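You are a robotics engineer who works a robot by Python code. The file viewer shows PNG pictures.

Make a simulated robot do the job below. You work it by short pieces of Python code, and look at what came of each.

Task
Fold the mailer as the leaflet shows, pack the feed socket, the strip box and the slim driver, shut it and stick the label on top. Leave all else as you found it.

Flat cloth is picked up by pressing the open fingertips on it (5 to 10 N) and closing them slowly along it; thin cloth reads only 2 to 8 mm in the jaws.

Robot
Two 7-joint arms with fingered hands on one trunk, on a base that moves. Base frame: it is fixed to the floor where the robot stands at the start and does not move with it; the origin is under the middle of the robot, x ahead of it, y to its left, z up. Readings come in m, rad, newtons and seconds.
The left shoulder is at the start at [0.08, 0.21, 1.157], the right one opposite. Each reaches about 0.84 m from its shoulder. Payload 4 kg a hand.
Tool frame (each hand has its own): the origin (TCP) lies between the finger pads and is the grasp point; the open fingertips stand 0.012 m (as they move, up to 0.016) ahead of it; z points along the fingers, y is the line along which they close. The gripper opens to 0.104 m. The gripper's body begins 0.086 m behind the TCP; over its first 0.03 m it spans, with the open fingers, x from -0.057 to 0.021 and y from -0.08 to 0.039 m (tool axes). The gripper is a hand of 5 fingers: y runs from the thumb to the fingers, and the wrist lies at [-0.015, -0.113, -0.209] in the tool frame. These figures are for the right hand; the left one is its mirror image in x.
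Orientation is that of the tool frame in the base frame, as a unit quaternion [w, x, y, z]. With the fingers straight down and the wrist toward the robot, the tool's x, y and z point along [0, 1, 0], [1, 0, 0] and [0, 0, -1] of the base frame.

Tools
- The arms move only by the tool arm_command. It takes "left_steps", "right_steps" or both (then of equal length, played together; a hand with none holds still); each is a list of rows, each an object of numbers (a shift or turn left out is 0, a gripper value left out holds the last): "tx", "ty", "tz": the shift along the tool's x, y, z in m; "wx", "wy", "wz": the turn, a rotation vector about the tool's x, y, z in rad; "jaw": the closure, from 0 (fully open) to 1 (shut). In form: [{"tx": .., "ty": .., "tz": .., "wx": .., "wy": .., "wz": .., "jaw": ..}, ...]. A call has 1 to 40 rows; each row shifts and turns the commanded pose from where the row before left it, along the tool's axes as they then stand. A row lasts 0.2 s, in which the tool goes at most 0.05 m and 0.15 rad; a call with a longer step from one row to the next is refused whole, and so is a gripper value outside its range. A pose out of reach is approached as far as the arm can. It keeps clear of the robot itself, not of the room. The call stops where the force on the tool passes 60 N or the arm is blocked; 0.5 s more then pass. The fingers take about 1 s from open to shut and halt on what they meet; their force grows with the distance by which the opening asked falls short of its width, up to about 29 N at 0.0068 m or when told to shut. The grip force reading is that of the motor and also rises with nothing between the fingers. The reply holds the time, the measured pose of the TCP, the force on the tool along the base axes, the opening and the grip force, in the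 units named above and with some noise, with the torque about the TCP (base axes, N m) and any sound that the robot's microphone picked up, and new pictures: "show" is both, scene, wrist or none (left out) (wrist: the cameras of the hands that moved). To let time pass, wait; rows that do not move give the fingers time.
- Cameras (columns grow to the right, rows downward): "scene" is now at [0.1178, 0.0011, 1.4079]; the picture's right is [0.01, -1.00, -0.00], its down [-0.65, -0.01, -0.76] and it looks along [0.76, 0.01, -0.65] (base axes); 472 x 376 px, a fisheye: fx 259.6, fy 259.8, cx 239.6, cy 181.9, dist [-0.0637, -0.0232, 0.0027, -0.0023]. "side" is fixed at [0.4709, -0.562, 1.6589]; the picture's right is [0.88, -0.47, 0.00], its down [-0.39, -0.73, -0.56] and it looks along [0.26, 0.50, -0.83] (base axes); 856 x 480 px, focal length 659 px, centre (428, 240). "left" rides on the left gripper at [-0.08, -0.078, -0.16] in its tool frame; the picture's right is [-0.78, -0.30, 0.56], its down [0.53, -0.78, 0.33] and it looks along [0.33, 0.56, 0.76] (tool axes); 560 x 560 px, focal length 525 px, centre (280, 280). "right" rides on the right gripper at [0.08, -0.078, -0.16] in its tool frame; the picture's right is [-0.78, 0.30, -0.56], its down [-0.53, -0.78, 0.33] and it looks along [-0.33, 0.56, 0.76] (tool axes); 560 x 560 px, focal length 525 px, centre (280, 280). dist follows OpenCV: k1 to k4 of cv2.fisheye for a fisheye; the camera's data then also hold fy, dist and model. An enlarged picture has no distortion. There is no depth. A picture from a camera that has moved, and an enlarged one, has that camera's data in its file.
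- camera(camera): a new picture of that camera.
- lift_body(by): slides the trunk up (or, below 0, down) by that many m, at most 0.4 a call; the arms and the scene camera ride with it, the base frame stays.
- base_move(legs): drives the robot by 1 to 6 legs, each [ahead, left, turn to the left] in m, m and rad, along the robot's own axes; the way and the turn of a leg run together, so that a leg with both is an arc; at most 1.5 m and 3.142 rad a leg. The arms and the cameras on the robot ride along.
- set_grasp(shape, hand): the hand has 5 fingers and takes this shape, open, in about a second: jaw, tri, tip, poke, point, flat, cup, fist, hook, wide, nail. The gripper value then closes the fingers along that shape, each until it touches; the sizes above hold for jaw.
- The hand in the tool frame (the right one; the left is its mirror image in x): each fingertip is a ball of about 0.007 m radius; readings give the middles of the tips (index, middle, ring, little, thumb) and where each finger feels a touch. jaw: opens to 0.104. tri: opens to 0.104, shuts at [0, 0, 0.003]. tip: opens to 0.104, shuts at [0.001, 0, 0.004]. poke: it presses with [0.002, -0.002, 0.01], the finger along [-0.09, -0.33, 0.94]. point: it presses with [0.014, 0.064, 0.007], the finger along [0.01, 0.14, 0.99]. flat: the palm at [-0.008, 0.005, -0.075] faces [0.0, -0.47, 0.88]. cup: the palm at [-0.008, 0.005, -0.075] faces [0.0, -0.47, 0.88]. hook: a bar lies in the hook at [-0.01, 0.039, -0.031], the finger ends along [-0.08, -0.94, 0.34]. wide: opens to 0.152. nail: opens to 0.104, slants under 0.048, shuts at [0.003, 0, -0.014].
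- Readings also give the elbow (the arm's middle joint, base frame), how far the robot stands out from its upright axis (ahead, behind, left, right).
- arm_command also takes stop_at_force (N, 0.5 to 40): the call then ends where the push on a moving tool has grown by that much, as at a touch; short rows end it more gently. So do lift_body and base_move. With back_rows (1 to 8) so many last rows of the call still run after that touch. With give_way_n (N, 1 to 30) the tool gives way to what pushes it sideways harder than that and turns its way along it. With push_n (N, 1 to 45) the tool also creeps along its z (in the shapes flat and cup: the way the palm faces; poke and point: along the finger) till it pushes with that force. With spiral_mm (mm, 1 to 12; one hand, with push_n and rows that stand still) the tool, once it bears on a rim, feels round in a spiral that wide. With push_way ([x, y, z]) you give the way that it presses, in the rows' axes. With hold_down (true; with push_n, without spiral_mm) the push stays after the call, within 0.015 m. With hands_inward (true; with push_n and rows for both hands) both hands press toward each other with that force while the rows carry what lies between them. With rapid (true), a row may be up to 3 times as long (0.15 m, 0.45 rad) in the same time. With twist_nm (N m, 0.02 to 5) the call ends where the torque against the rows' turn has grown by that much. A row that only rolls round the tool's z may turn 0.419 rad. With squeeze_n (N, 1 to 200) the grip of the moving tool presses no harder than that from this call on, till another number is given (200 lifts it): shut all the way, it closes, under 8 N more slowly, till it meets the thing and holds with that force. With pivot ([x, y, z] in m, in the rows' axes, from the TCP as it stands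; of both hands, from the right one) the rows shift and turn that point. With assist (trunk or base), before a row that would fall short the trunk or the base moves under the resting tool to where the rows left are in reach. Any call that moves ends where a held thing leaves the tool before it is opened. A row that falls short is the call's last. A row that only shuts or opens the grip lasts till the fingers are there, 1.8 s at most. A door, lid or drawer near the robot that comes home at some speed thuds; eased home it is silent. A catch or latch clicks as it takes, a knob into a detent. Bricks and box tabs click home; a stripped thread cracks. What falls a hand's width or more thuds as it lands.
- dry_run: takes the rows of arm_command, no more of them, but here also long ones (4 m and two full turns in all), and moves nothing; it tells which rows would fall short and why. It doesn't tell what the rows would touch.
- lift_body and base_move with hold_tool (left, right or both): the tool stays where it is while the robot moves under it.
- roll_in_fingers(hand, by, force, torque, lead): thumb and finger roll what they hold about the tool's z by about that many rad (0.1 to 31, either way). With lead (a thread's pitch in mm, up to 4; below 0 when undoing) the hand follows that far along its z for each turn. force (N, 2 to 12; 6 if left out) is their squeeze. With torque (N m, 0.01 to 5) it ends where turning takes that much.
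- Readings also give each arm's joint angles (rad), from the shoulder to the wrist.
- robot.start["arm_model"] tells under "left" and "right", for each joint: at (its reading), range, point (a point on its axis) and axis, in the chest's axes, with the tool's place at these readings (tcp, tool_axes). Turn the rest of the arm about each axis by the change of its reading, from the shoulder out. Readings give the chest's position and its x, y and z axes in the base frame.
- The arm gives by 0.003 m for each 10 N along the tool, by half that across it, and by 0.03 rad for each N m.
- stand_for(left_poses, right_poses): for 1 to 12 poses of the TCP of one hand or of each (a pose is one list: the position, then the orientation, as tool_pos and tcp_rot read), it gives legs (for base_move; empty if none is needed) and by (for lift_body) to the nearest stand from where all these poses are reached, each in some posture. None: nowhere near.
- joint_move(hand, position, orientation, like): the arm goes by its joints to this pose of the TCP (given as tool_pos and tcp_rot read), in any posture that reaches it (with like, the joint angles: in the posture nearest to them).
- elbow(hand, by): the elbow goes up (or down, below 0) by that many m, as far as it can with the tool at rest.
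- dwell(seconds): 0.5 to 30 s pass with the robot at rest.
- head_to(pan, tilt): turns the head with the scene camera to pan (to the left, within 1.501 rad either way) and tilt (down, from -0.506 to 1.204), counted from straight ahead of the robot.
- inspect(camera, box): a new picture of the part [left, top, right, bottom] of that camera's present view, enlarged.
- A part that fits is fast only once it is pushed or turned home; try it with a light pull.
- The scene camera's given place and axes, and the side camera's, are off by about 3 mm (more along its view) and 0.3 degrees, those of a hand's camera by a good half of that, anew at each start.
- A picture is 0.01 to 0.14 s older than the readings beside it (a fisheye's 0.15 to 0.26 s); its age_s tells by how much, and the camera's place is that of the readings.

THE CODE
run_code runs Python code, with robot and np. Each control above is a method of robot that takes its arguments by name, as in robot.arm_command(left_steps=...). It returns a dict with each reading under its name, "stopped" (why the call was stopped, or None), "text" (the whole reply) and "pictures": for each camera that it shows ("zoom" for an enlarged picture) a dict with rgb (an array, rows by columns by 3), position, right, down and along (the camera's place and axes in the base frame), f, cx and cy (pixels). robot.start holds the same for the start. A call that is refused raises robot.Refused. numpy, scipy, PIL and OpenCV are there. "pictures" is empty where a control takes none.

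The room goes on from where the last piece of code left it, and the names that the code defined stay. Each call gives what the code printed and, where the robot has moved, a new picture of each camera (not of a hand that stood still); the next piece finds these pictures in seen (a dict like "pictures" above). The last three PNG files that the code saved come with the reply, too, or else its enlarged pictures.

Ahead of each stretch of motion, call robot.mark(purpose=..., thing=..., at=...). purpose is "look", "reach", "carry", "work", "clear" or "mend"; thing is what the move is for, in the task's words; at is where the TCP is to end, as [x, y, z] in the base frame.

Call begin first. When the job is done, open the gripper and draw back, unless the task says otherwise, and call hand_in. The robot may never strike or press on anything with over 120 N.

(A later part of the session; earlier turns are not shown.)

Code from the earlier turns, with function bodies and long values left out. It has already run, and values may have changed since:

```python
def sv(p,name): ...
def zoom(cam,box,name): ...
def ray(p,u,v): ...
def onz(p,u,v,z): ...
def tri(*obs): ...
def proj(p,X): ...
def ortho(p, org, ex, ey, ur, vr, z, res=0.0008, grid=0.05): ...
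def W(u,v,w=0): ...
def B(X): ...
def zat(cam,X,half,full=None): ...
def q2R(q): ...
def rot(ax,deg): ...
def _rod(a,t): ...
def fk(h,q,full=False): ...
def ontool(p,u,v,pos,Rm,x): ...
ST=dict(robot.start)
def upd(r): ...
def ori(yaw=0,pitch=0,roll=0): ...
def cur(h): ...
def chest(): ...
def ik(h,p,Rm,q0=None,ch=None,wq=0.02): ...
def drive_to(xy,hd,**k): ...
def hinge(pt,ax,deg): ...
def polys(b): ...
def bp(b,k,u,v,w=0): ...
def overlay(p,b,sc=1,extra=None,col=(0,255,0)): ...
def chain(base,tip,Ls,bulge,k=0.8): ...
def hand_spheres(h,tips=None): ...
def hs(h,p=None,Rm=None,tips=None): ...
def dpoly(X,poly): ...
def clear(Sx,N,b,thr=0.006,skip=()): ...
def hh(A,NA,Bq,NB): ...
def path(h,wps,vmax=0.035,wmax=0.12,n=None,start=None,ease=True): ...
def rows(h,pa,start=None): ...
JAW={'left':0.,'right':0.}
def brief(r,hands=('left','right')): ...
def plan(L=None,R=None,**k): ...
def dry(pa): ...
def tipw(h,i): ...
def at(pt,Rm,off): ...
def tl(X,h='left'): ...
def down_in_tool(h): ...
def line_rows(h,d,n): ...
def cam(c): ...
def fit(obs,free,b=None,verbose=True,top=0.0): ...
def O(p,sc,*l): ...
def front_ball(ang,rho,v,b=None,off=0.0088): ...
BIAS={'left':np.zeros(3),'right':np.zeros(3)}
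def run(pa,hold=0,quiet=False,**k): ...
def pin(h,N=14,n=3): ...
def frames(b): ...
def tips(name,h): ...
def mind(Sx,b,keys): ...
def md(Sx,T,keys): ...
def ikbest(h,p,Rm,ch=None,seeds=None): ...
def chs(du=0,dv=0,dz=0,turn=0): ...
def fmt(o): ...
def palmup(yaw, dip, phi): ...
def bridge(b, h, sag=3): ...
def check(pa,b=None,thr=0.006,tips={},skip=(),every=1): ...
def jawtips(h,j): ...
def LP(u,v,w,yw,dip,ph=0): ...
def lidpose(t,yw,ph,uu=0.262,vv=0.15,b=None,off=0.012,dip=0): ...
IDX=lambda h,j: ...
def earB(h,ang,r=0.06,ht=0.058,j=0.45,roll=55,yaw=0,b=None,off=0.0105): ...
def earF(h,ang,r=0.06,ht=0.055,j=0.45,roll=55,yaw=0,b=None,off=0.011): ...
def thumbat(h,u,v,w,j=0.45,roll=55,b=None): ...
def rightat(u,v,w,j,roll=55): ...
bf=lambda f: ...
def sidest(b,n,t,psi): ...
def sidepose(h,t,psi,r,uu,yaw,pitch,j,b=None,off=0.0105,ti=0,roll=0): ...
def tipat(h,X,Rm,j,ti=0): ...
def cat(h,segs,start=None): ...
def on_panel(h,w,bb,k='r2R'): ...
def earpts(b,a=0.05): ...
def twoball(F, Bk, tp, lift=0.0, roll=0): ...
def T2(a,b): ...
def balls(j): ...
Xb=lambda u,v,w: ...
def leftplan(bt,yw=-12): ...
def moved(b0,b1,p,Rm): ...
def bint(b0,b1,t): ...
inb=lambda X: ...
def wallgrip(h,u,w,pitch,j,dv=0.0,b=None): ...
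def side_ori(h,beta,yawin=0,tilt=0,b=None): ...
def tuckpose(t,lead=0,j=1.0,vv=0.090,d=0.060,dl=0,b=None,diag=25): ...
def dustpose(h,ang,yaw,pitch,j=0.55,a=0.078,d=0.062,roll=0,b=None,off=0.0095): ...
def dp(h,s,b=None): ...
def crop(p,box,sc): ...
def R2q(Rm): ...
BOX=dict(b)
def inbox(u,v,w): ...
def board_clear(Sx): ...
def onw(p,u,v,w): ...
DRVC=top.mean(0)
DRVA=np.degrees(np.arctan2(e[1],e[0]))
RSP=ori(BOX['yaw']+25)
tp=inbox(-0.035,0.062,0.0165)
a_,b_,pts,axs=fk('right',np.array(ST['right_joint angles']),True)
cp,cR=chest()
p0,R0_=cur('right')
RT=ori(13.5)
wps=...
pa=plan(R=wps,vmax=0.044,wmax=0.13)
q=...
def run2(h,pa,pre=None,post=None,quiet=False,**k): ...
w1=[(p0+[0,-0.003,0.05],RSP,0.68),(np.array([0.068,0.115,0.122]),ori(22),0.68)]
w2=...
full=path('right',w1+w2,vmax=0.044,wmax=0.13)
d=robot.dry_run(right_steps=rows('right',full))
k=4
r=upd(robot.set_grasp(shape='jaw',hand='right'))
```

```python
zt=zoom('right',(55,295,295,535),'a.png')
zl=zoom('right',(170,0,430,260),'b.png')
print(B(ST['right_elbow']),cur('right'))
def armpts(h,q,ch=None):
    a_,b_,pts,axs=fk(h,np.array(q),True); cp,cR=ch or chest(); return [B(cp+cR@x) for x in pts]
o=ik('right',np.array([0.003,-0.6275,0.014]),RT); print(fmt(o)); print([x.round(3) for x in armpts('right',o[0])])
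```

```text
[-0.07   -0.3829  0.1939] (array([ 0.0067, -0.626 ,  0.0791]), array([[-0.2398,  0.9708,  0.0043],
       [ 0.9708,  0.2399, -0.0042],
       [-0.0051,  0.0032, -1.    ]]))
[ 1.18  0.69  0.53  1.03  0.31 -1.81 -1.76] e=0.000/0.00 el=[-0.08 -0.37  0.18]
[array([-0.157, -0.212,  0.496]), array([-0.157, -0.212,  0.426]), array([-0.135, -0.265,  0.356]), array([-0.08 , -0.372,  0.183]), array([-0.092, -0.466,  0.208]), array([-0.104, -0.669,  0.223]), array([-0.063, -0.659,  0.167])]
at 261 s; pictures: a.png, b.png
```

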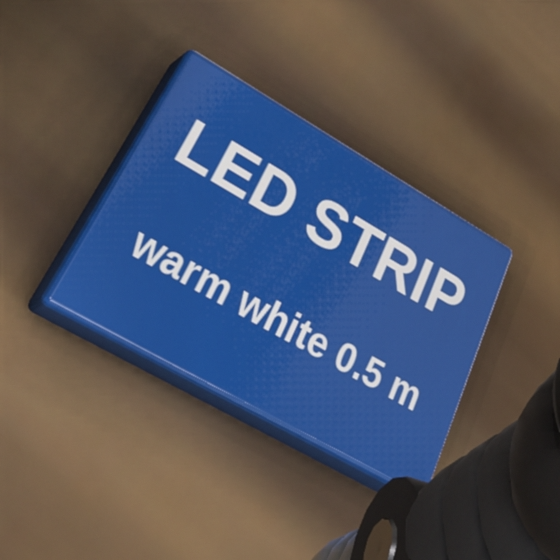

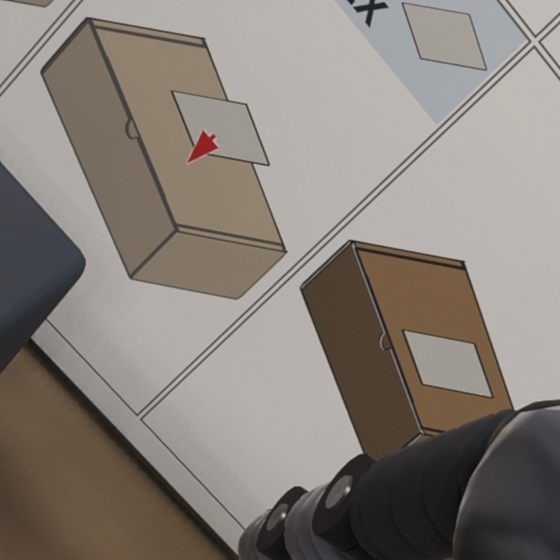

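```python
for ht in (0.010,0.012,0.014):
    top=np.array([onw(zt,*q,ht) for q in [(48,300),(429,486),(513,251),(191,49)]]); print(ht,top.round(4).tolist(),top.mean(0).round(4))
print(onw(zt,27,307,0.001))
e=(top[3]+top[2]-top[0]-top[1])/2; print(np.degrees(np.arctan2(e[1],e[0])),np.linalg.norm(e),np.linalg.norm(top[0]-top[1]))
```

```text
0.01 [[-0.0313, -0.5933, 0.01], [-0.0111, -0.6748, 0.01], [0.0401, -0.6636, 0.01], [0.0222, -0.5809, 0.01]] [ 0.005  -0.6281  0.01  ]
0.012 [[-0.0318, -0.593, 0.012], [-0.0118, -0.6739, 0.012], [0.039, -0.6627, 0.012], [0.0213, -0.5808, 0.012]] [ 0.0042 -0.6276  0.012 ]
0.014 [[-0.0323, -0.5928, 0.014], [-0.0125, -0.673, 0.014], [0.0379, -0.6619, 0.014], [0.0203, -0.5807, 0.014]] [ 0.0034 -0.6271  0.014 ]
[-0.0323 -0.5923  0.001 ]
12.705974904505965 0.052758215583557797 0.08257750854201762
at 261 s; pictures: none, as the robot has not moved
```

```python
STR=np.array([0.0038,-0.6273,0]); RT=ori(13)
tg=STR+[0,0,0.012]+RT@np.array([0.005,0,0])
robot.mark(purpose='reach',thing='strip box',at=W(*tg).tolist())
r=run(plan(R=[(tg+[0,0,0.012],RT,0.24)],vmax=0.022))
r=run({'right':path('right',[(tg+[0,0,-0.003],RT,0.24)],vmax=0.005,ease=False)},stop_at_force=2.0)
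print(ST['right_fingertips'])
```

```text
t=262.5 stopped: None
  right [ 0.0022 -0.619   0.0246] F [-0.4 -0.2  0.2] w 0.081 g 0.0 q [ 1.16  0.66  0.53  1.11  0.32 -1.85 -1.74]
   | right joints allow a turn about the tool's z of: [4.538, -1.745]
t=264.1 stopped: stopped in row 4 (right hand): the force on the tool changed by as much as was asked; the commanded pose now lies on the row's line, as far along as the tool got
  right [ 0.0015 -0.6238  0.0129] F [ 0.1 -0.3  0.6] w 0.081 g 0.0 q [ 1.17  0.66  0.53  1.06  0.32 -1.81 -1.76]
   | right_touch: [-, [-0.0081, 0.0471, 0.0119], -, -, -]
   | right joints allow a turn about the tool's z of: [4.538, -1.571]
   | stopped in row 4 (right hand): the force on the tool changed by as much as was asked; the commanded pose now lies on the row's line, as far along as the tool got
[[0.0059, 0.047, 0.0049], [-0.0104, 0.0471, 0.0038], [-0.0273, 0.0476, 0.0001], [-0.0427, 0.0479, -0.0153], [0.0004, -0.0475, 0.0022]]
at 264 s; pictures: scene, right, side
```

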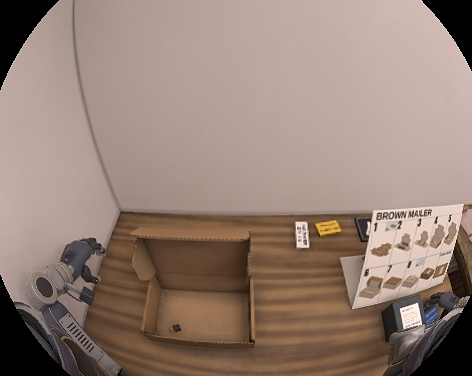

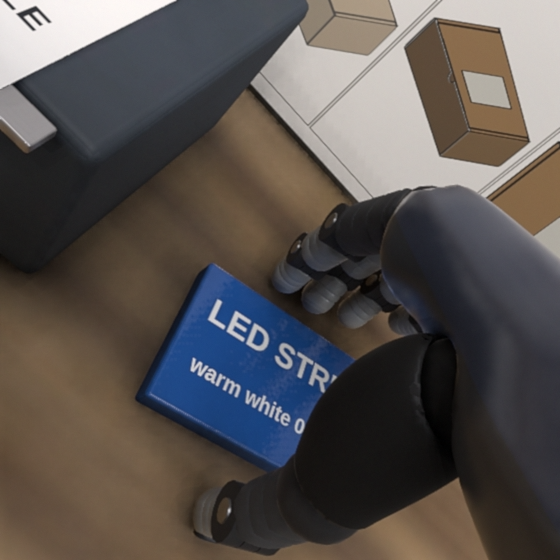

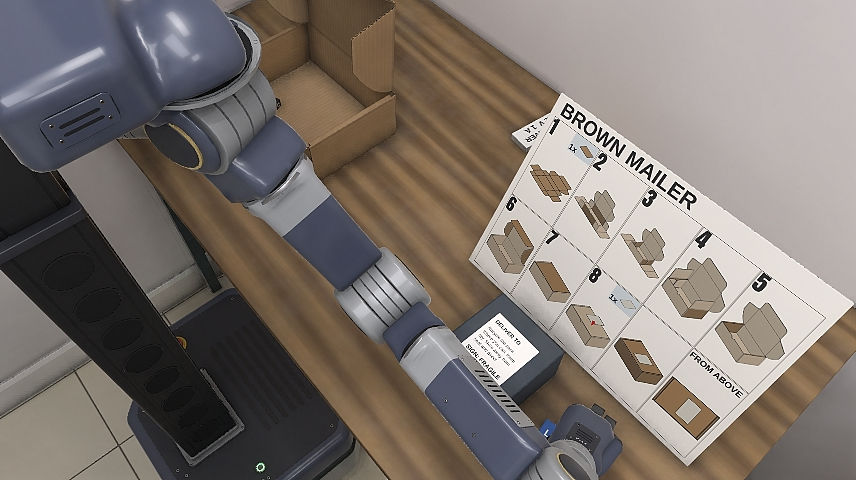

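```python
p0,Rg=cur('right')
r=run2('right',None,pre=1.0,squeeze_n=12); print(ST['right_fingertips'])
tpS=inbox(-0.028,-0.03,0.0135); RTP=ori(BOX['yaw'])
wps=[(p0+[0,0,0.04],RT,1.0),(np.array([0.008,-0.615,0.10]),ori(12,1,-6),1.0),(np.array([0.035,-0.52,0.128]),ori(8,3,-15),1.0),(np.array([0.08,-0.36,0.125]),ori(2,3,-10),1.0),(np.array([0.095,-0.2,0.125]),ori(2),1.0),(np.array([0.066,-0.06,0.13]),ori(2),1.0),(np.array([0.07,0.04,0.125]),RTP,1.0),(tpS+[0,0,0.06],RTP,1.0),(tpS+[0,0,0.012],RTP,1.0)]
pa=plan(R=wps,vmax=0.04,wmax=0.12)
tt=np.array(ST['right_fingertips'])
def obj_s(p,R_,c,hx,hy,r=0.006):
    P_=[p+R_@(np.array(c)+[x,y,0]) for x in np.linspace(-hx+r,hx-r,6) for y in (-hy+r,hy-r)]; return np.c_[P_,np.full(len(P_),r*1.2)],np.array(['obj']*len(P_))
check(pa,thr=0.02,tips={'right':tt}); dry(pa)
print([clear(*obj_s(p,R_,(-0.004,0,0.008),0.042,0.027),BOX,0.02,('table','base')) for p,R_,j in pa['right']])
print([round(float(board_clear(hs('right',p,R_,tt)[0])),3) for p,R_,j in pa['right']])
```

```text
t=265.8 stopped: None
  right [ 0.0014 -0.6239  0.013 ] F [0.7 0.2 0.9] w 0.05 g 12.2 q [ 1.17  0.66  0.53  1.06  0.32 -1.81 -1.76]
   | left_mean force: [0.17, -0.1, -0.12]
   | right_mean force: [0.21, 0.36, 0.49]
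   | right_touch: [[0.0057, 0.0244, 0.0043], [-0.011, 0.0225, 0.0034], [-0.0268, 0.0232, 0.0], -, [-0.0007, -0.0321, 0.0033]]
   | right joints allow a turn about the tool's z of: [4.538, -1.571]
[[0.0061, 0.029, 0.0042], [-0.0108, 0.0288, 0.0041], [-0.0275, 0.0286, 0.0], [-0.042, 0.0241, -0.0119], [0.0, -0.0385, 0.0025]]
0 ('r', [0.001, -0.624, 0.033], []) cam-cam:791 
1 ('r', [0.003, -0.622, 0.074], []) cam-cam:779 
2 ('r', [0.01, -0.611, 0.105], []) cam-cam:752 
3 ('r', [0.02, -0.577, 0.119], []) cam-cam:707 
4 ('r', [0.031, -0.533, 0.127], []) cam-cam:651 
5 ('r', [0.042, -0.495, 0.128], []) cam-cam:608 
6 ('r', [0.055, -0.458, 0.127], []) cam-cam:569 
7 ('r', [0.067, -0.419, 0.126], []) cam-cam:530 
8 ('r', [0.076, -0.381, 0.125], []) cam-cam:491 
9 ('r', [0.082, -0.342, 0.125], []) cam-cam:455 
10 ('r', [0.088, -0.303, 0.125], []) cam-cam:421 
11 ('r', [0.092, -0.264, 0.125], []) cam-cam:388 
12 ('r', [0.095, -0.224, 0.125], []) cam-cam:355 
13 ('r', [0.094, -0.185, 0.125], []) cam-cam:320 
14 ('r', [0.086, -0.147, 0.127], []) cam-cam:282 
15 ('r', [0.074, -0.108, 0.129], []) cam-cam:245 
16 ('r', [0.066, -0.069, 0.13], []) cam-cam:207 
17 ('r', [0.066, -0.028, 0.13], ['dustR/idx1:15']) cam-cam:166 
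18 ('r', [0.068, 0.015, 0.128], ['dustR/ring1:14']) cam-cam:122 
19 ('r', [0.071, 0.046, 0.122], []) cam-cam:91 
20 ('r', [0.085, 0.067, 0.087], ['front/th2:12']) cam-cam:75 
21 ('r', [0.086, 0.069, 0.048], ['front/th1:8']) cam-cam:92 
22 ('r', [0.086, 0.069, 0.027], ['base/idx3:14', 'front/th1:6', 'table/idx3:17']) cam-cam:105 
dry: every row is in reach
right fingertips at the last pose, as now bent (base frame): [[0.695, 0.287, 0.8], [0.699, 0.27, 0.8], [0.703, 0.255, 0.805], [0.702, 0.239, 0.817], [0.631, 0.265, 0.802]]
[[], [], [], [], [], [], [], [], [], [], [], [], [], [], [], [], [], [], [], [], [], [], []]
[0.075, 0.095, 0.106, 0.106, 0.1, 0.09, 0.079, 0.068, 0.059, 0.054, 0.052, 0.057, 0.076, 0.105, 0.143, 0.182, 0.22, 0.259, 0.298, 0.326, 0.341, 0.339, 0.337]
at 266 s; pictures: scene, right, side
```

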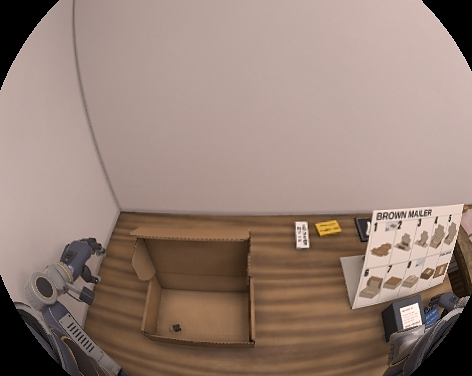

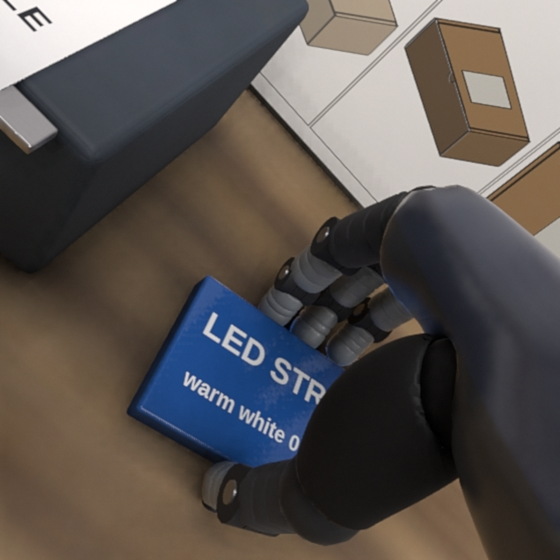

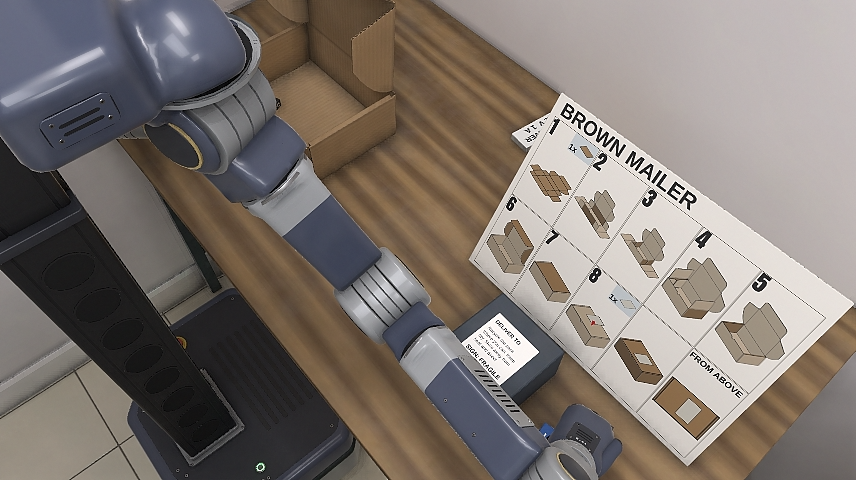

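```python
tpS=inbox(-0.017,-0.043,0.0135)
wps=[(p0+[0,0,0.04],RT,1.0),(np.array([0.008,-0.615,0.10]),ori(12,1,-6),1.0),(np.array([0.035,-0.52,0.128]),ori(8,3,-15),1.0),(np.array([0.08,-0.36,0.125]),ori(2,3,-10),1.0),(np.array([0.095,-0.2,0.125]),ori(2),1.0),(np.array([0.062,-0.065,0.13]),ori(2),1.0),(np.array([0.064,0.03,0.128]),RTP,1.0),(tpS+[-0.012,0.006,0.095],RTP,1.0),(tpS+[0,0,0.055],RTP,1.0),(tpS+[0,0,0.012],RTP,1.0)]
pa=plan(R=wps,vmax=0.04,wmax=0.12)
cl=[clear(*hs('right',p,R_,tt),BOX,0.016,('table','base')) for p,R_,j in pa['right']]; print(cl[14:])
assert not any(clear(*hs('right',p,R_,tt),BOX,0.008,('table','base')) for p,R_,j in pa['right'])
robot.mark(purpose='carry',thing='strip box',at=W(*tpS).tolist())
r=run(pa)
if r['stopped'] is None and ST['right_gripper_width']>0.045:
    r=run({'right':path('right',[(tpS+[0,0,-0.003],RTP,1.0)],vmax=0.005,ease=False)},stop_at_force=2.5)
```

```text
[[], [], [], [], [], [], [], [], []]
t=271.5 stopped: None
  right [0.0938 0.0571 0.0248] F [-0.2 -1.2 -0.7] w 0.0455 g 12.2 q [-0.36  0.12 -0.78  1.78 -0.49 -1.57  1.06]
   | right_touch: [[0.0051, 0.0244, 0.0045], [-0.0112, 0.0228, 0.0038], [-0.0265, 0.0228, -0.0001], -, [0.0001, -0.0325, 0.0041]]
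   | right joints allow a turn about the tool's z of: [0.698, -4.538]
t=272.9 stopped: stopped in row 3 (right hand): the force on the tool changed by as much as was asked; the commanded pose now lies on the row's line, as far along as the tool got
  right [0.0963 0.0569 0.0157] F [ 0.4 -0.8  0.3] w 0.0454 g 11.4 q [-0.36  0.11 -0.77  1.76 -0.5  -1.54  1.07]
   | right_touch: [[0.0039, 0.0244, 0.0032], [-0.0097, 0.0233, 0.0043], [-0.0274, 0.023, 0.0013], -, [-0.0007, -0.0321, 0.0031]]
   | right joints allow a turn about the tool's z of: [0.698, -4.363]
   | stopped in row 3 (right hand): the force on the tool changed by as much as was asked; the commanded pose now lies on the row's line, as far along as the tool got
at 273 s; pictures: scene, right, side
```

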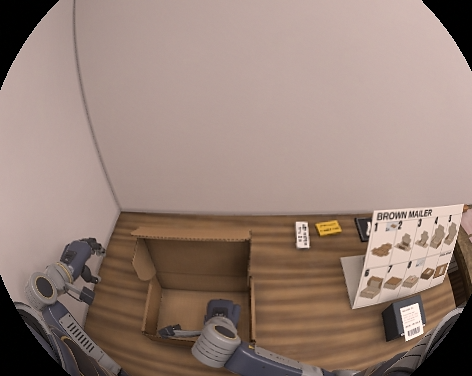

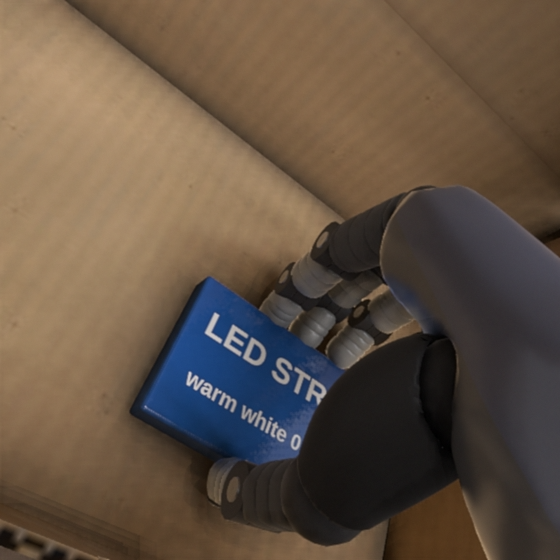

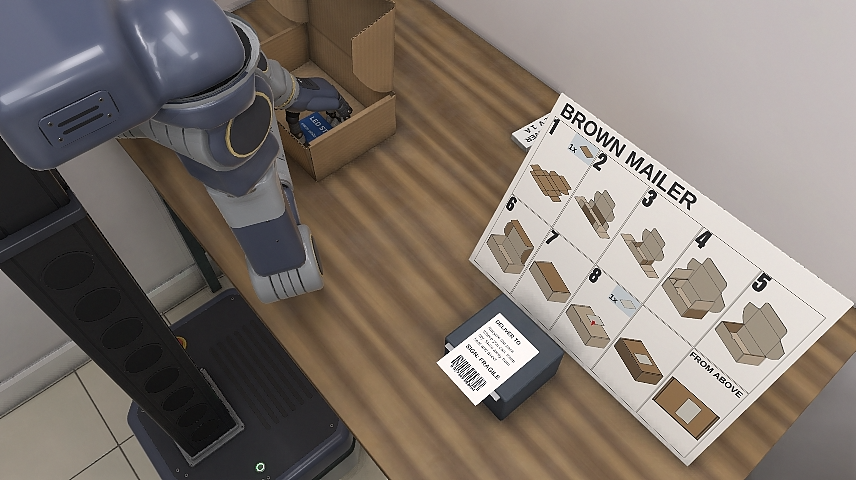

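```python
p0,Rg=cur('right')
RD=ori(DRVA-90,0,10); dax=np.array([np.cos(np.radians(DRVA)),np.sin(np.radians(DRVA)),0])
gD=np.array([DRVC[0],DRVC[1],0.013])-0.011*dax
JAW['right']=0.3
wps=[(p0+[0,0,0.045],RTP,0.3),(p0+[-0.012,0.004,0.095],RTP,0.36),(np.array([0.056,0.02,0.125]),ori(0),0.42),(np.array([0.06,-0.08,0.125]),ori(-5),0.42),(np.array([0.14,-0.18,0.115]),ori(-30),0.42),(np.array([0.27,-0.205,0.095]),ori(-65,0,6),0.38),(gD+[-0.012,0,0.05],RD,0.36)]
full=path('right',wps,vmax=0.042,wmax=0.135)
check({'right':full},thr=0.025,skip=('table','base'))
print([round(float(board_clear(hs('right',p,R_,jawtips('right',j))[0])),3) for p,R_,j in full])
q=np.array(ST['right_joint angles'])
def armclear(h,q,b=None):
    P_=armpts(h,q); S_=np.array([[*(P_[3]*(1-t)+P_[5]*t),0.05] for t in np.linspace(0,1,10)]); return clear(S_,np.array(['arm']*10),b or BOX,0.05,('table','base')),round(float(board_clear(S_)),3)
for p,R_,j in full[8:]+[(gD,RD,0.4)]:
    o=ik('right',p,R_,q0=q); q=o[0]; print(p.round(3),fmt(o),armclear('right',q))
dry({'right':full+[(gD+[0,0,0.02],RD,0.36),(gD,RD,0.36)]})
JAW['right']=1.0
```

```text
0 ('r', [0.096, 0.057, 0.037], ['front/th2:13']) cam-cam:110 
1 ('r', [0.094, 0.058, 0.08], ['front/th2:16', 'dustR/lit1:24']) cam-cam:88 
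2 ('r', [0.081, 0.06, 0.114], ['front/th3:22', 'dustR/lit1:23']) cam-cam:78 
3 ('r', [0.056, 0.023, 0.125], ['dustR/ring1:25']) cam-cam:118 
4 ('r', [0.057, -0.018, 0.125], ['dustR/idx1:22', 'sR/mid3:24', 'r1R/mid3:24', 'r2R/mid3:24']) cam-cam:154 
5 ('r', [0.059, -0.061, 0.125], []) cam-cam:193 
6 ('r', [0.065, -0.099, 0.125], []) cam-cam:222 
7 ('r', [0.087, -0.136, 0.122], []) cam-cam:250 
8 ('r', [0.118, -0.167, 0.118], []) cam-cam:279 
9 ('r', [0.146, -0.182, 0.114], []) cam-cam:301 
10 ('r', [0.173, -0.191, 0.111], []) cam-cam:322 
11 ('r', [0.202, -0.198, 0.107], []) cam-wrist:327 
12 ('r', [0.23, -0.202, 0.102], []) cam-wrist:333 
13 ('r', [0.258, -0.205, 0.097], []) cam-wrist:342 
14 ('r', [0.286, -0.205, 0.092], []) cam-wrist:348 
15 ('r', [0.313, -0.205, 0.085], []) cam-wrist:357 
16 ('r', [0.34, -0.204, 0.077], []) cam-wrist:369 
17 ('r', [0.366, -0.203, 0.068], []) cam-wrist:386 
18 ('r', [0.38, -0.202, 0.063], []) idx1-wrist:388 
[0.325, 0.328, 0.335, 0.306, 0.266, 0.224, 0.186, 0.142, 0.102, 0.077, 0.061, 0.05, 0.046, 0.053, 0.066, 0.083, 0.104, 0.126, 0.139]
[ 0.118 -0.167  0.118] [-0.04 -0.09 -0.39  2.3  -0.5  -1.73  0.63] e=0.000/0.00 el=[-0.2  -0.22  0.13] ([], 0.268)
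[ 0.146 -0.182  0.114] [-0.01  0.01 -0.37  2.2  -0.5  -1.76  0.71] e=0.000/0.00 el=[-0.17 -0.22  0.13] ([], 0.242)
[ 0.173 -0.191  0.111] [-0.    0.1  -0.35  2.1  -0.51 -1.78  0.83] e=0.000/0.00 el=[-0.14 -0.22  0.13] ([], 0.222)
[ 0.202 -0.198  0.107] [-0.01  0.2  -0.33  1.98 -0.52 -1.8   0.95] e=0.000/0.00 el=[-0.12 -0.22  0.13] ([], 0.203)
[ 0.23  -0.202  0.102] [-0.03  0.29 -0.3   1.85 -0.53 -1.81  1.09] e=0.000/0.00 el=[-0.09 -0.22  0.13] ([], 0.186)
[ 0.258 -0.205  0.097] [-0.05  0.38 -0.28  1.71 -0.54 -1.82  1.22] e=0.000/0.00 el=[-0.06 -0.21  0.14] ([], 0.172)
[ 0.286 -0.205  0.092] [-0.08  0.48 -0.25  1.55 -0.55 -1.83  1.37] e=0.000/0.00 el=[-0.04 -0.21  0.15] (['lid/arm:48', 'tuck/arm:47'], 0.161)
[ 0.313 -0.205  0.085] [-0.12  0.58 -0.22  1.37 -0.56 -1.83  1.52] e=0.000/0.00 el=[-0.01 -0.2   0.16] (['lid/arm:39', 'tuck/arm:43', 'dustR/arm:42'], 0.154)
[ 0.34  -0.204  0.077] [-0.15  0.68 -0.19  1.17 -0.56 -1.81  1.68] e=0.000/0.00 el=[ 0.02 -0.19  0.18] (['lid/arm:39', 'tuck/arm:43', 'dustR/arm:40'], 0.149)
[ 0.366 -0.203  0.068] [-0.18  0.8  -0.16  0.93 -0.56 -1.78  1.85] e=0.000/0.00 el=[ 0.04 -0.18  0.2 ] (['lid/arm:43', 'tuck/arm:47', 'dustR/arm:43'], 0.148)
[ 0.38  -0.202  0.063] [-0.2   0.87 -0.14  0.8  -0.56 -1.75  1.94] e=0.000/0.00 el=[ 0.06 -0.17  0.22] (['lid/arm:44', 'tuck/arm:48', 'dustR/arm:44'], 0.149)
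[ 0.392 -0.202  0.013] [-0.21  0.91 -0.13  0.56 -0.55 -1.59  2.04] e=0.000/0.00 el=[ 0.06 -0.17  0.23] (['lid/arm:46', 'dustR/arm:46'], 0.146)
dry: every row is in reach
right fingertips at the last pose, as now bent (base frame): [[1.04, 0.052, 0.789], [1.024, 0.05, 0.786], [1.007, 0.047, 0.787], [0.99, 0.049, 0.796], [1.026, 0.115, 0.789]]
at 273 s; pictures: scene, side
```

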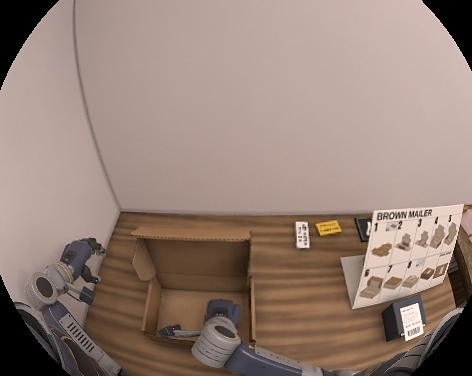

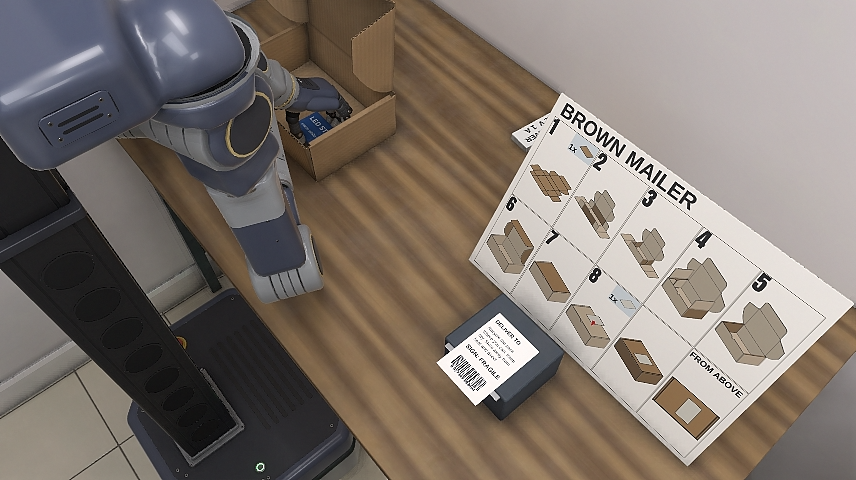

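```python
k=3
robot.mark(purpose='clear',thing='strip box',at=W(*full[k-1][0]).tolist())
r=run2('right',full[:k],pre=0.3)
robot.mark(purpose='reach',thing='slim driver',at=W(*gD).tolist())
r=run2('right',full[k:])
p=cam('right'); n_=np.array([-dax[1],dax[0],0])
sv(overlay(p,None,2,extra=[(*(DRVC+s*0.054*dax+t*0.0205*n_),0.001) for s in(-1,1) for t in(-1,1)]),'a.png')
```

```text
t=275.0 stopped: None
  right [0.0814 0.059  0.1121] F [-0.2  0.6 -0.2] w 0.0665 g 0.0 q [-0.47  0.32 -0.76  1.96 -0.41 -1.93  1.03]
   | right joints allow a turn about the tool's z of: [0.175, -4.712]
t=278.7 stopped: None
  right [ 0.3816 -0.1998  0.0614] F [-0.2  0.1  1.6] w 0.0669 g 0.0 q [-0.2   0.87 -0.15  0.8  -0.55 -1.75  1.93]
   | right joints allow a turn about the tool's z of: [0.698, -3.84]
at 279 s; pictures: scene, right, side, a.png
```

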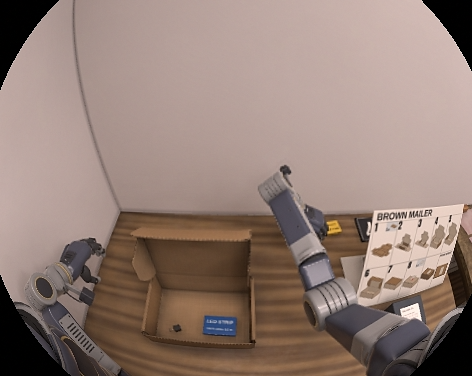

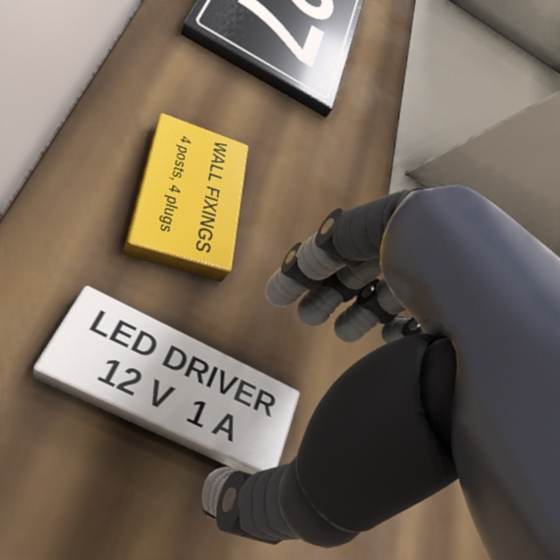

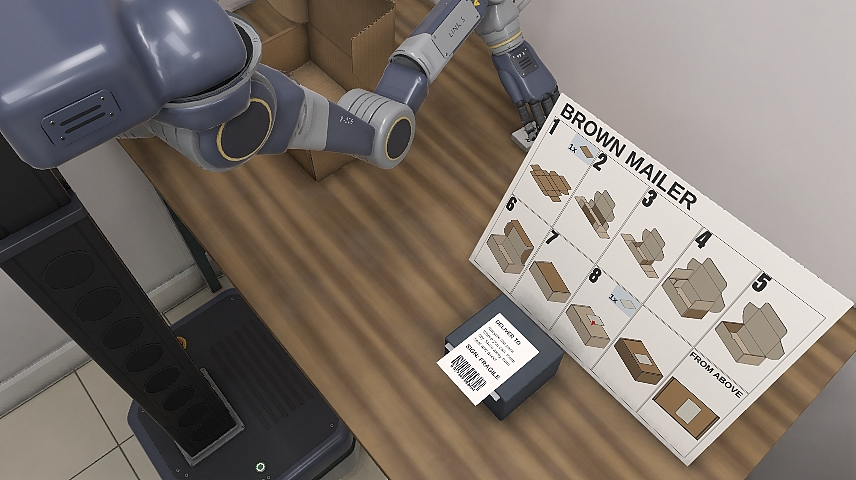

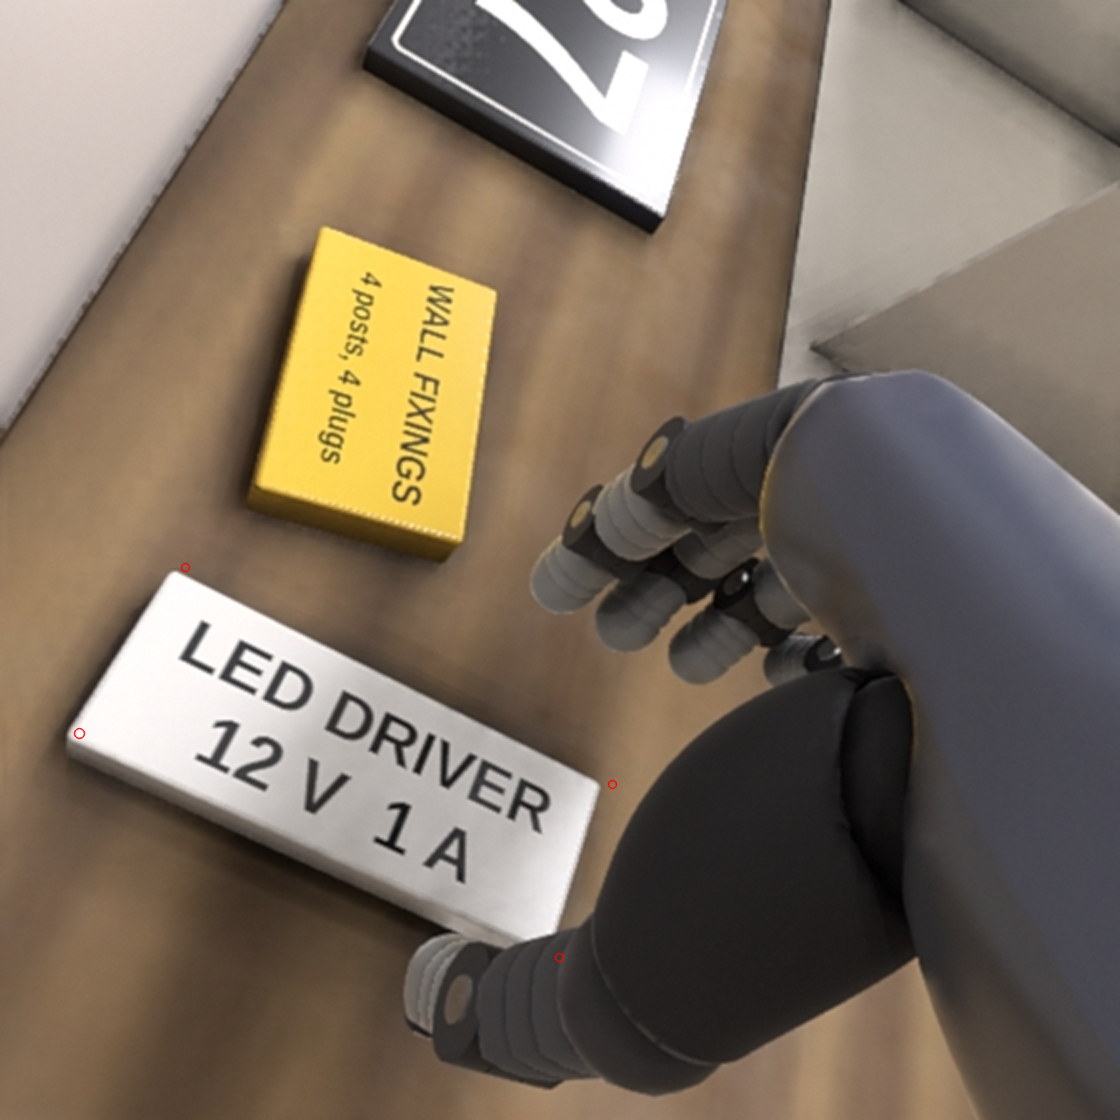

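```python
print('wall',onw(p,0,220,0),onw(p,140,0,0))
top=np.array([onw(p,*q,0.0145) for q in [(87,285),(33,370),(300,392)]]); print(top.round(4),(top[1]+top[2])/2)
gD=np.array([*((top[1]+top[2])/2*0.5+DRVC*0.5)[:2],0.013])-0.011*dax; print(gD)
r=run(plan(R=[(gD+[0,0,0.012],RD,0.40)],vmax=0.02))
r=run({'right':path('right',[(gD+[0,0,-0.003],RD,0.40)],vmax=0.005,ease=False)},stop_at_force=2.0)
```

```text
wall [ 0.5027 -0.2482  0.    ] [ 0.5038 -0.4295  0.    ]
[[ 0.456  -0.2278  0.0145]
 [ 0.4601 -0.1864  0.0145]
 [ 0.3494 -0.2171  0.0145]] [ 0.4048 -0.2018  0.0145]
[ 0.3927 -0.2012  0.013 ]
t=279.7 stopped: None
  right [ 0.3922 -0.202   0.0238] F [-0.4  0.2 -0.8] w 0.0631 g 0.0 q [-0.2   0.9  -0.14  0.64 -0.54 -1.63  2.02]
   | right joints allow a turn about the tool's z of: [0.349, -3.491]
t=281.0 stopped: stopped in row 3 (right hand): the force on the tool changed by as much as was asked; the commanded pose now lies on the row's line, as far along as the tool got
  right [ 0.3931 -0.2019  0.0122] F [-0.6  0.3 -0.4] w 0.0631 g 0.1 q [-0.21  0.9  -0.15  0.59 -0.55 -1.6   2.04]
   | right_touch: [-, [-0.0154, 0.0374, 0.0117], -, -, -]
   | right joints allow a turn about the tool's z of: [0.349, -3.491]
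   | stopped in row 3 (right hand): the force on the tool changed by as much as was asked; the commanded pose now lies on the row's line, as far along as the tool got
at 281 s; pictures: scene, right, side
```

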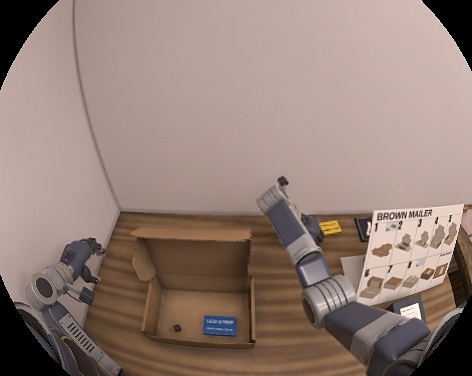

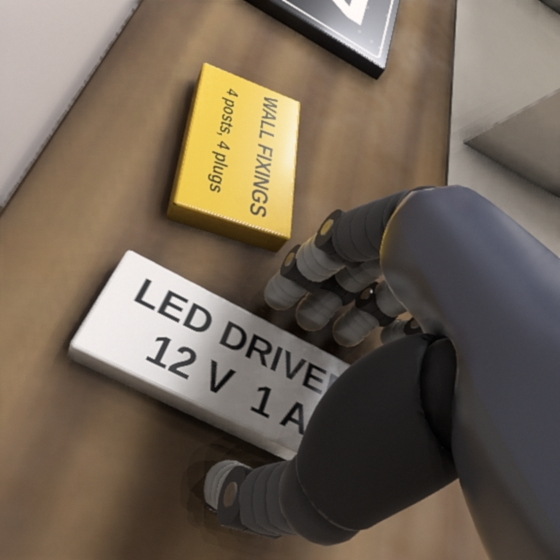

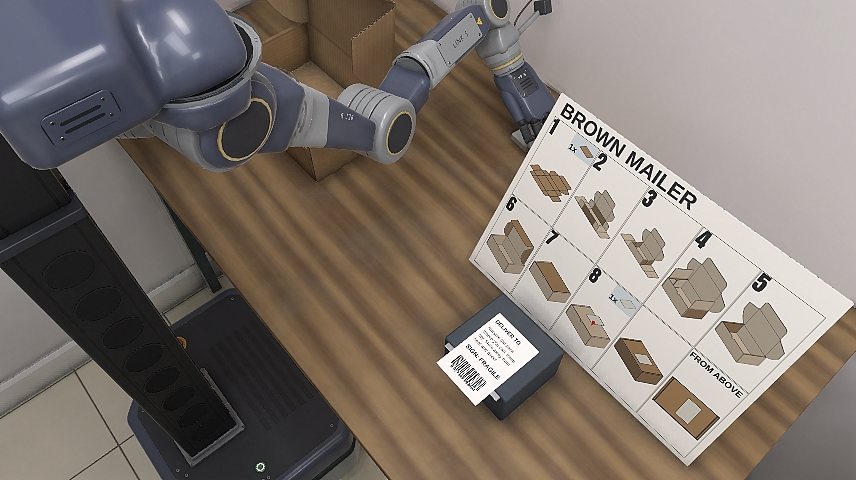

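```python
r=run2('right',None,pre=1.0,squeeze_n=14); print(ST['right_fingertips'])
zb=zoom('scene',(135,255,265,355),'a.png')
```

```text
t=282.7 stopped: None
  right [ 0.3929 -0.2014  0.0121] F [0.  0.  0.9] w 0.0357 g 13.7 q [-0.21  0.9  -0.15  0.59 -0.55 -1.6   2.04]
   | left_mean force: [-0.17, -0.01, 0.12]
   | right_mean force: [-0.09, -0.3, 0.34]
   | right_touch: [[0.0059, 0.0204, 0.0038], [-0.0098, 0.0192, 0.0037], [-0.0281, 0.0191, 0.0014], -, [0.0015, -0.022, 0.0041]]
   | right joints allow a turn about the tool's z of: [0.349, -3.491]
[[0.007, 0.0244, 0.0041], [-0.0116, 0.0237, 0.0038], [-0.0278, 0.0232, 0.0004], [-0.0438, 0.0214, -0.0112], [0.0013, -0.0266, 0.0027]]
at 283 s; pictures: scene, right, side, a.png
```

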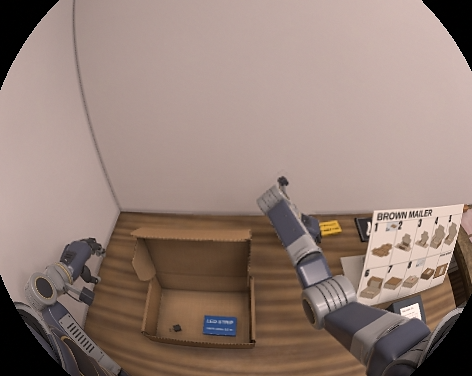

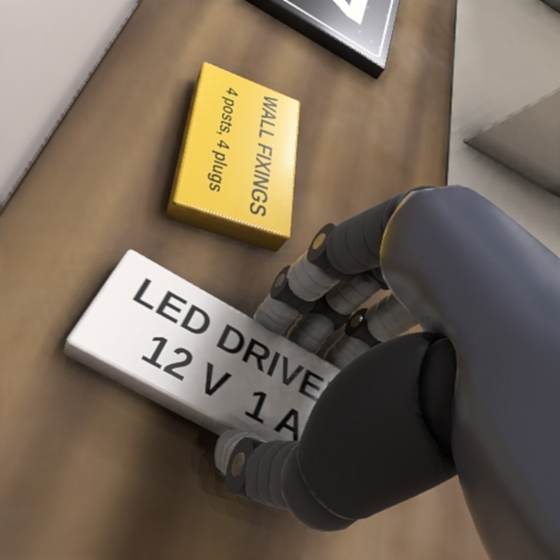

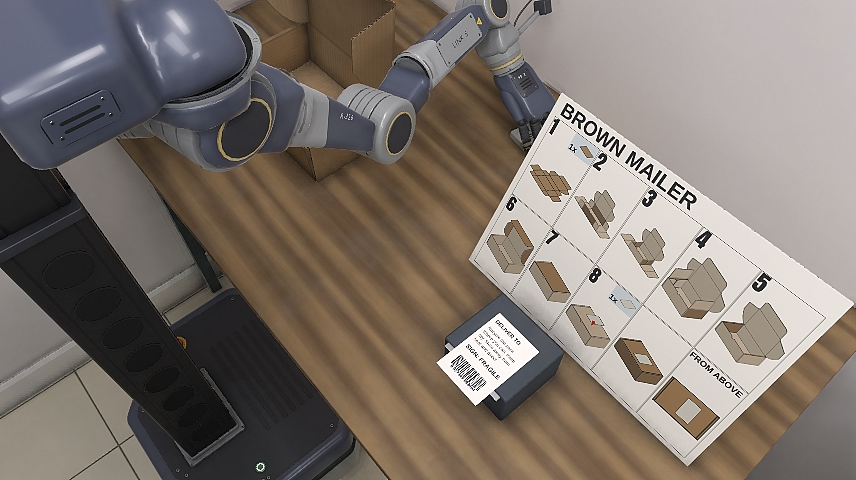

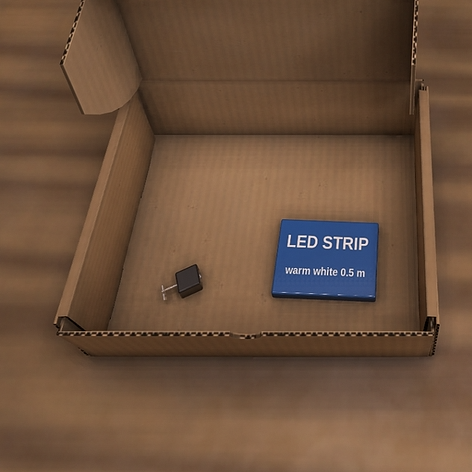

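```python
def tobox(X,b=None): T=frames(b or BOX)['base']; return (np.array(X)-T[:3,3])@T[:3,:3]
print('floor corners',[tobox(onw(zb,*q,0.002)).round(4) for q in [(154,135),(415,135)]])
print('strip',[tobox(onw(zb,*q,0.014)).round(4) for q in [(281,219),(379,222),(376,298),(271,294)]])
print('sock',[tobox(onw(zb,*q,0.017)).round(4) for q in [(175,272),(195,264),(200,283),(180,291)]],tobox(onw(zb,164,296,0.003)).round(4))
p0,Rg=cur('right')
tpD=inbox(0.029,0.028,0.0125); RDP=ori(BOX['yaw'],0,10)
tt=np.array(ST['right_fingertips'])
def drv_s(p,R_):
    Rl=RD.T@np.stack([dax,np.cross([0,0,1],dax),[0,0,1]],1); c=RD.T@(0.0115*dax+[0,0,-0.006])
    P_=[p+R_@(c+Rl@np.array([x,y,0])) for x in np.linspace(-0.047,0.047,8) for y in (-0.014,0.014)]; return np.c_[P_,np.full(len(P_),0.008)],np.array(['obj']*len(P_))
wps=[(p0+[-0.006,0,0.04],RD,1.0),(np.array([0.29,-0.205,0.095]),ori(-68,0,8),1.0),(np.array([0.145,-0.18,0.12]),ori(-30,0,8),1.0),(np.array([0.065,-0.08,0.13]),ori(-3,0,10),1.0),(np.array([0.065,0.03,0.13]),ori(2,0,10),1.0),(np.array([0.105,0.105,0.105]),RDP,1.0),(tpD+[-0.002,0,0.045],RDP,1.0),(tpD+[0,0,0.012],RDP,1.0)]
pa=plan(R=wps,vmax=0.04,wmax=0.125)
check(pa,thr=0.02,tips={'right':tt},skip=('table','base')); dry(pa)
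print([clear(*drv_s(p,R_),BOX,0.02,('table','base')) for p,R_,j in pa['right']])
print([round(float(board_clear(hs('right',p,R_,tt)[0])),3) for p,R_,j in pa['right']])
print(clear(*hs('right',tpD,RDP,jawtips('right',0.45)),BOX,0.03,('table','base')),[tobox(x[:3]).round(3) for x in drv_s(tpD,RDP)[0][[0,1,-2,-1]]])
```

```text
floor corners [array([0.0822, 0.1295, 0.    ]), array([ 0.0834, -0.1244,  0.    ])]
strip [array([ 0.0037, -0.0048,  0.012 ]), array([ 0.0017, -0.0906,  0.012 ]), array([-0.0546, -0.0889,  0.012 ]), array([-0.0523, -0.0034,  0.012 ])]
sock [array([-0.038 ,  0.0776,  0.015 ]), array([-0.0321,  0.0623,  0.015 ]), array([-0.0457,  0.0552,  0.015 ]), array([-0.0514,  0.0703,  0.015 ])] [-0.0511  0.0863  0.001 ]
0 ('r', [0.391, -0.201, 0.035], []) idx1-wrist:389 
1 ('r', [0.382, -0.202, 0.06], []) idx1-wrist:389 
2 ('r', [0.362, -0.202, 0.074], []) cam-wrist:380 
3 ('r', [0.334, -0.204, 0.084], []) cam-wrist:366 
4 ('r', [0.305, -0.205, 0.091], []) cam-wrist:355 
5 ('r', [0.279, -0.205, 0.098], []) cam-wrist:349 
6 ('r', [0.252, -0.203, 0.103], []) cam-wrist:342 
7 ('r', [0.224, -0.199, 0.108], []) cam-wrist:339 
8 ('r', [0.197, -0.194, 0.113], []) cam-wrist:338 
9 ('r', [0.17, -0.188, 0.116], []) cam-cam:328 
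10 ('r', [0.146, -0.18, 0.12], []) cam-cam:315 
11 ('r', [0.12, -0.166, 0.123], []) cam-cam:301 
12 ('r', [0.094, -0.141, 0.127], []) cam-cam:282 
13 ('r', [0.073, -0.11, 0.129], []) cam-cam:261 
14 ('r', [0.065, -0.078, 0.13], []) cam-cam:241 
15 ('r', [0.065, -0.041, 0.13], []) cam-cam:207 
16 ('r', [0.065, 0.0, 0.13], []) cam-cam:169 
17 ('r', [0.066, 0.038, 0.13], []) cam-cam:134 
18 ('r', [0.081, 0.075, 0.121], []) cam-cam:93 
19 ('r', [0.104, 0.104, 0.106], []) cam-cam:63 
20 ('r', [0.13, 0.122, 0.081], []) cam-cam:55 
21 ('r', [0.142, 0.127, 0.047], ['back/idx1:13', 'lid/idx1:14']) cam-cam:72 
22 ('r', [0.143, 0.127, 0.027], ['back/idx1:10', 'lid/idx1:19']) cam-cam:86 
dry: every row is in reach
right fingertips at the last pose, as now bent (base frame): [[0.737, 0.357, 0.807], [0.74, 0.34, 0.804], [0.744, 0.323, 0.804], [0.745, 0.306, 0.814], [0.687, 0.34, 0.807]]
[[], [], [], [], [], [], [], [], [], [], [], [], [], [], [], [], [], [], [], [], [], [], []]
[0.156, 0.139, 0.118, 0.096, 0.078, 0.066, 0.057, 0.054, 0.058, 0.07, 0.084, 0.106, 0.139, 0.174, 0.205, 0.238, 0.277, 0.314, 0.341, 0.361, 0.373, 0.375, 0.374]
['back/ring1:3', 'lid/idx1:21'] [array([ 0.043, -0.008,  0.007]), array([ 0.015, -0.008,  0.007]), array([0.043, 0.086, 0.007]), array([0.015, 0.087, 0.007])]
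at 283 s; pictures: scene, side
```

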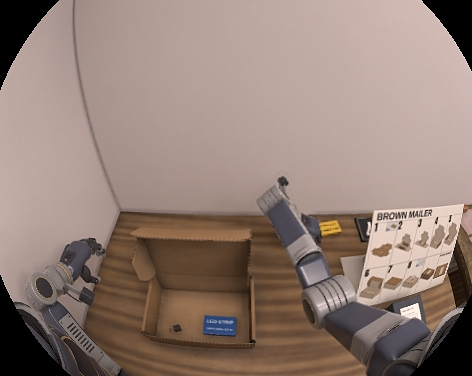

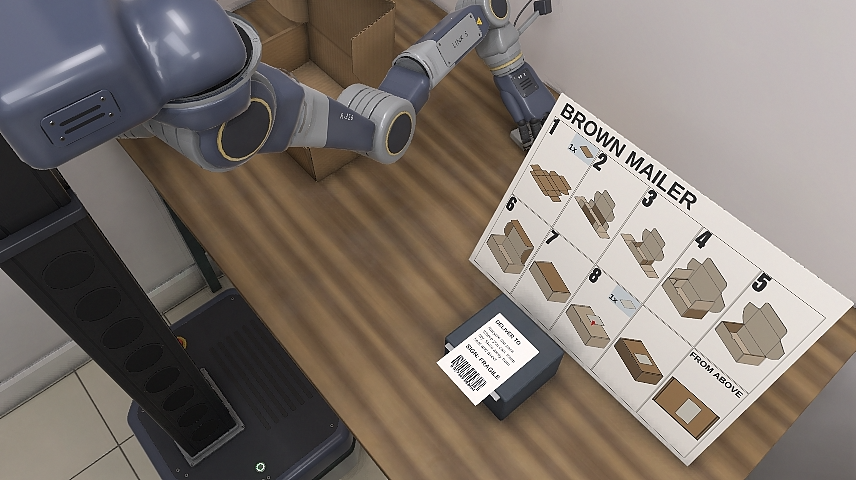

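```python
tpD=inbox(0.026,0.039,0.0125)
wps[-3:]=[(np.array([0.103,0.113,0.105]),RDP,1.0),(tpD+[-0.002,0,0.045],RDP,1.0),(tpD+[0,0,0.012],RDP,1.0)]
pa=plan(R=wps,vmax=0.04,wmax=0.125)
print(min(float(hh(*hs('left'),*hs('right',p,R_,tt)).split(':')[1]) for p,R_,j in pa['right']))
robot.mark(purpose='carry',thing='slim driver',at=W(*tpD).tolist())
r=run(pa)
if r['stopped'] is None and ST['right_gripper_width']>0.03:
    r=run({'right':path('right',[(tpD+[0,0,-0.003],RDP,1.0)],vmax=0.005,ease=False)},stop_at_force=2.5)
```

```text
45.0
t=287.8 stopped: None
  right [0.1404 0.1393 0.0289] F [ 0.2 -0.2 -0.7] w 0.0353 g 14.0 q [-0.48  0.35 -0.71  1.55 -0.31 -1.43  1.24]
   | right_touch: [[0.0062, 0.0196, 0.0045], [-0.0116, 0.0187, 0.0035], [-0.0268, 0.0173, -0.0001], [-0.0421, 0.0182, -0.0068], [0.0003, -0.0231, 0.0029]]
   | right joints allow a turn about the tool's z of: [2.269, -4.014]
t=289.2 stopped: stopped in row 4 (right hand): the force on the tool changed by as much as was asked; the commanded pose now lies on the row's line, as far along as the tool got
  right [0.1394 0.1387 0.0158] F [-0.3 -1.2 -0.4] w 0.0353 g 14.6 q [-0.48  0.33 -0.71  1.53 -0.32 -1.39  1.24]
   | right_touch: [[0.0054, 0.0198, 0.0037], [-0.0109, 0.0192, 0.0044], [-0.027, 0.018, -0.0002], [-0.0416, 0.0171, -0.0069], [-0.0001, -0.0226, 0.0033]]
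   | right joints allow a turn about the tool's z of: [2.269, -4.014]
   | stopped in row 4 (right hand): the force on the tool changed by as much as was asked; the commanded pose now lies on the row's line, as far along as the tool got
at 289 s; pictures: scene, right, side
```

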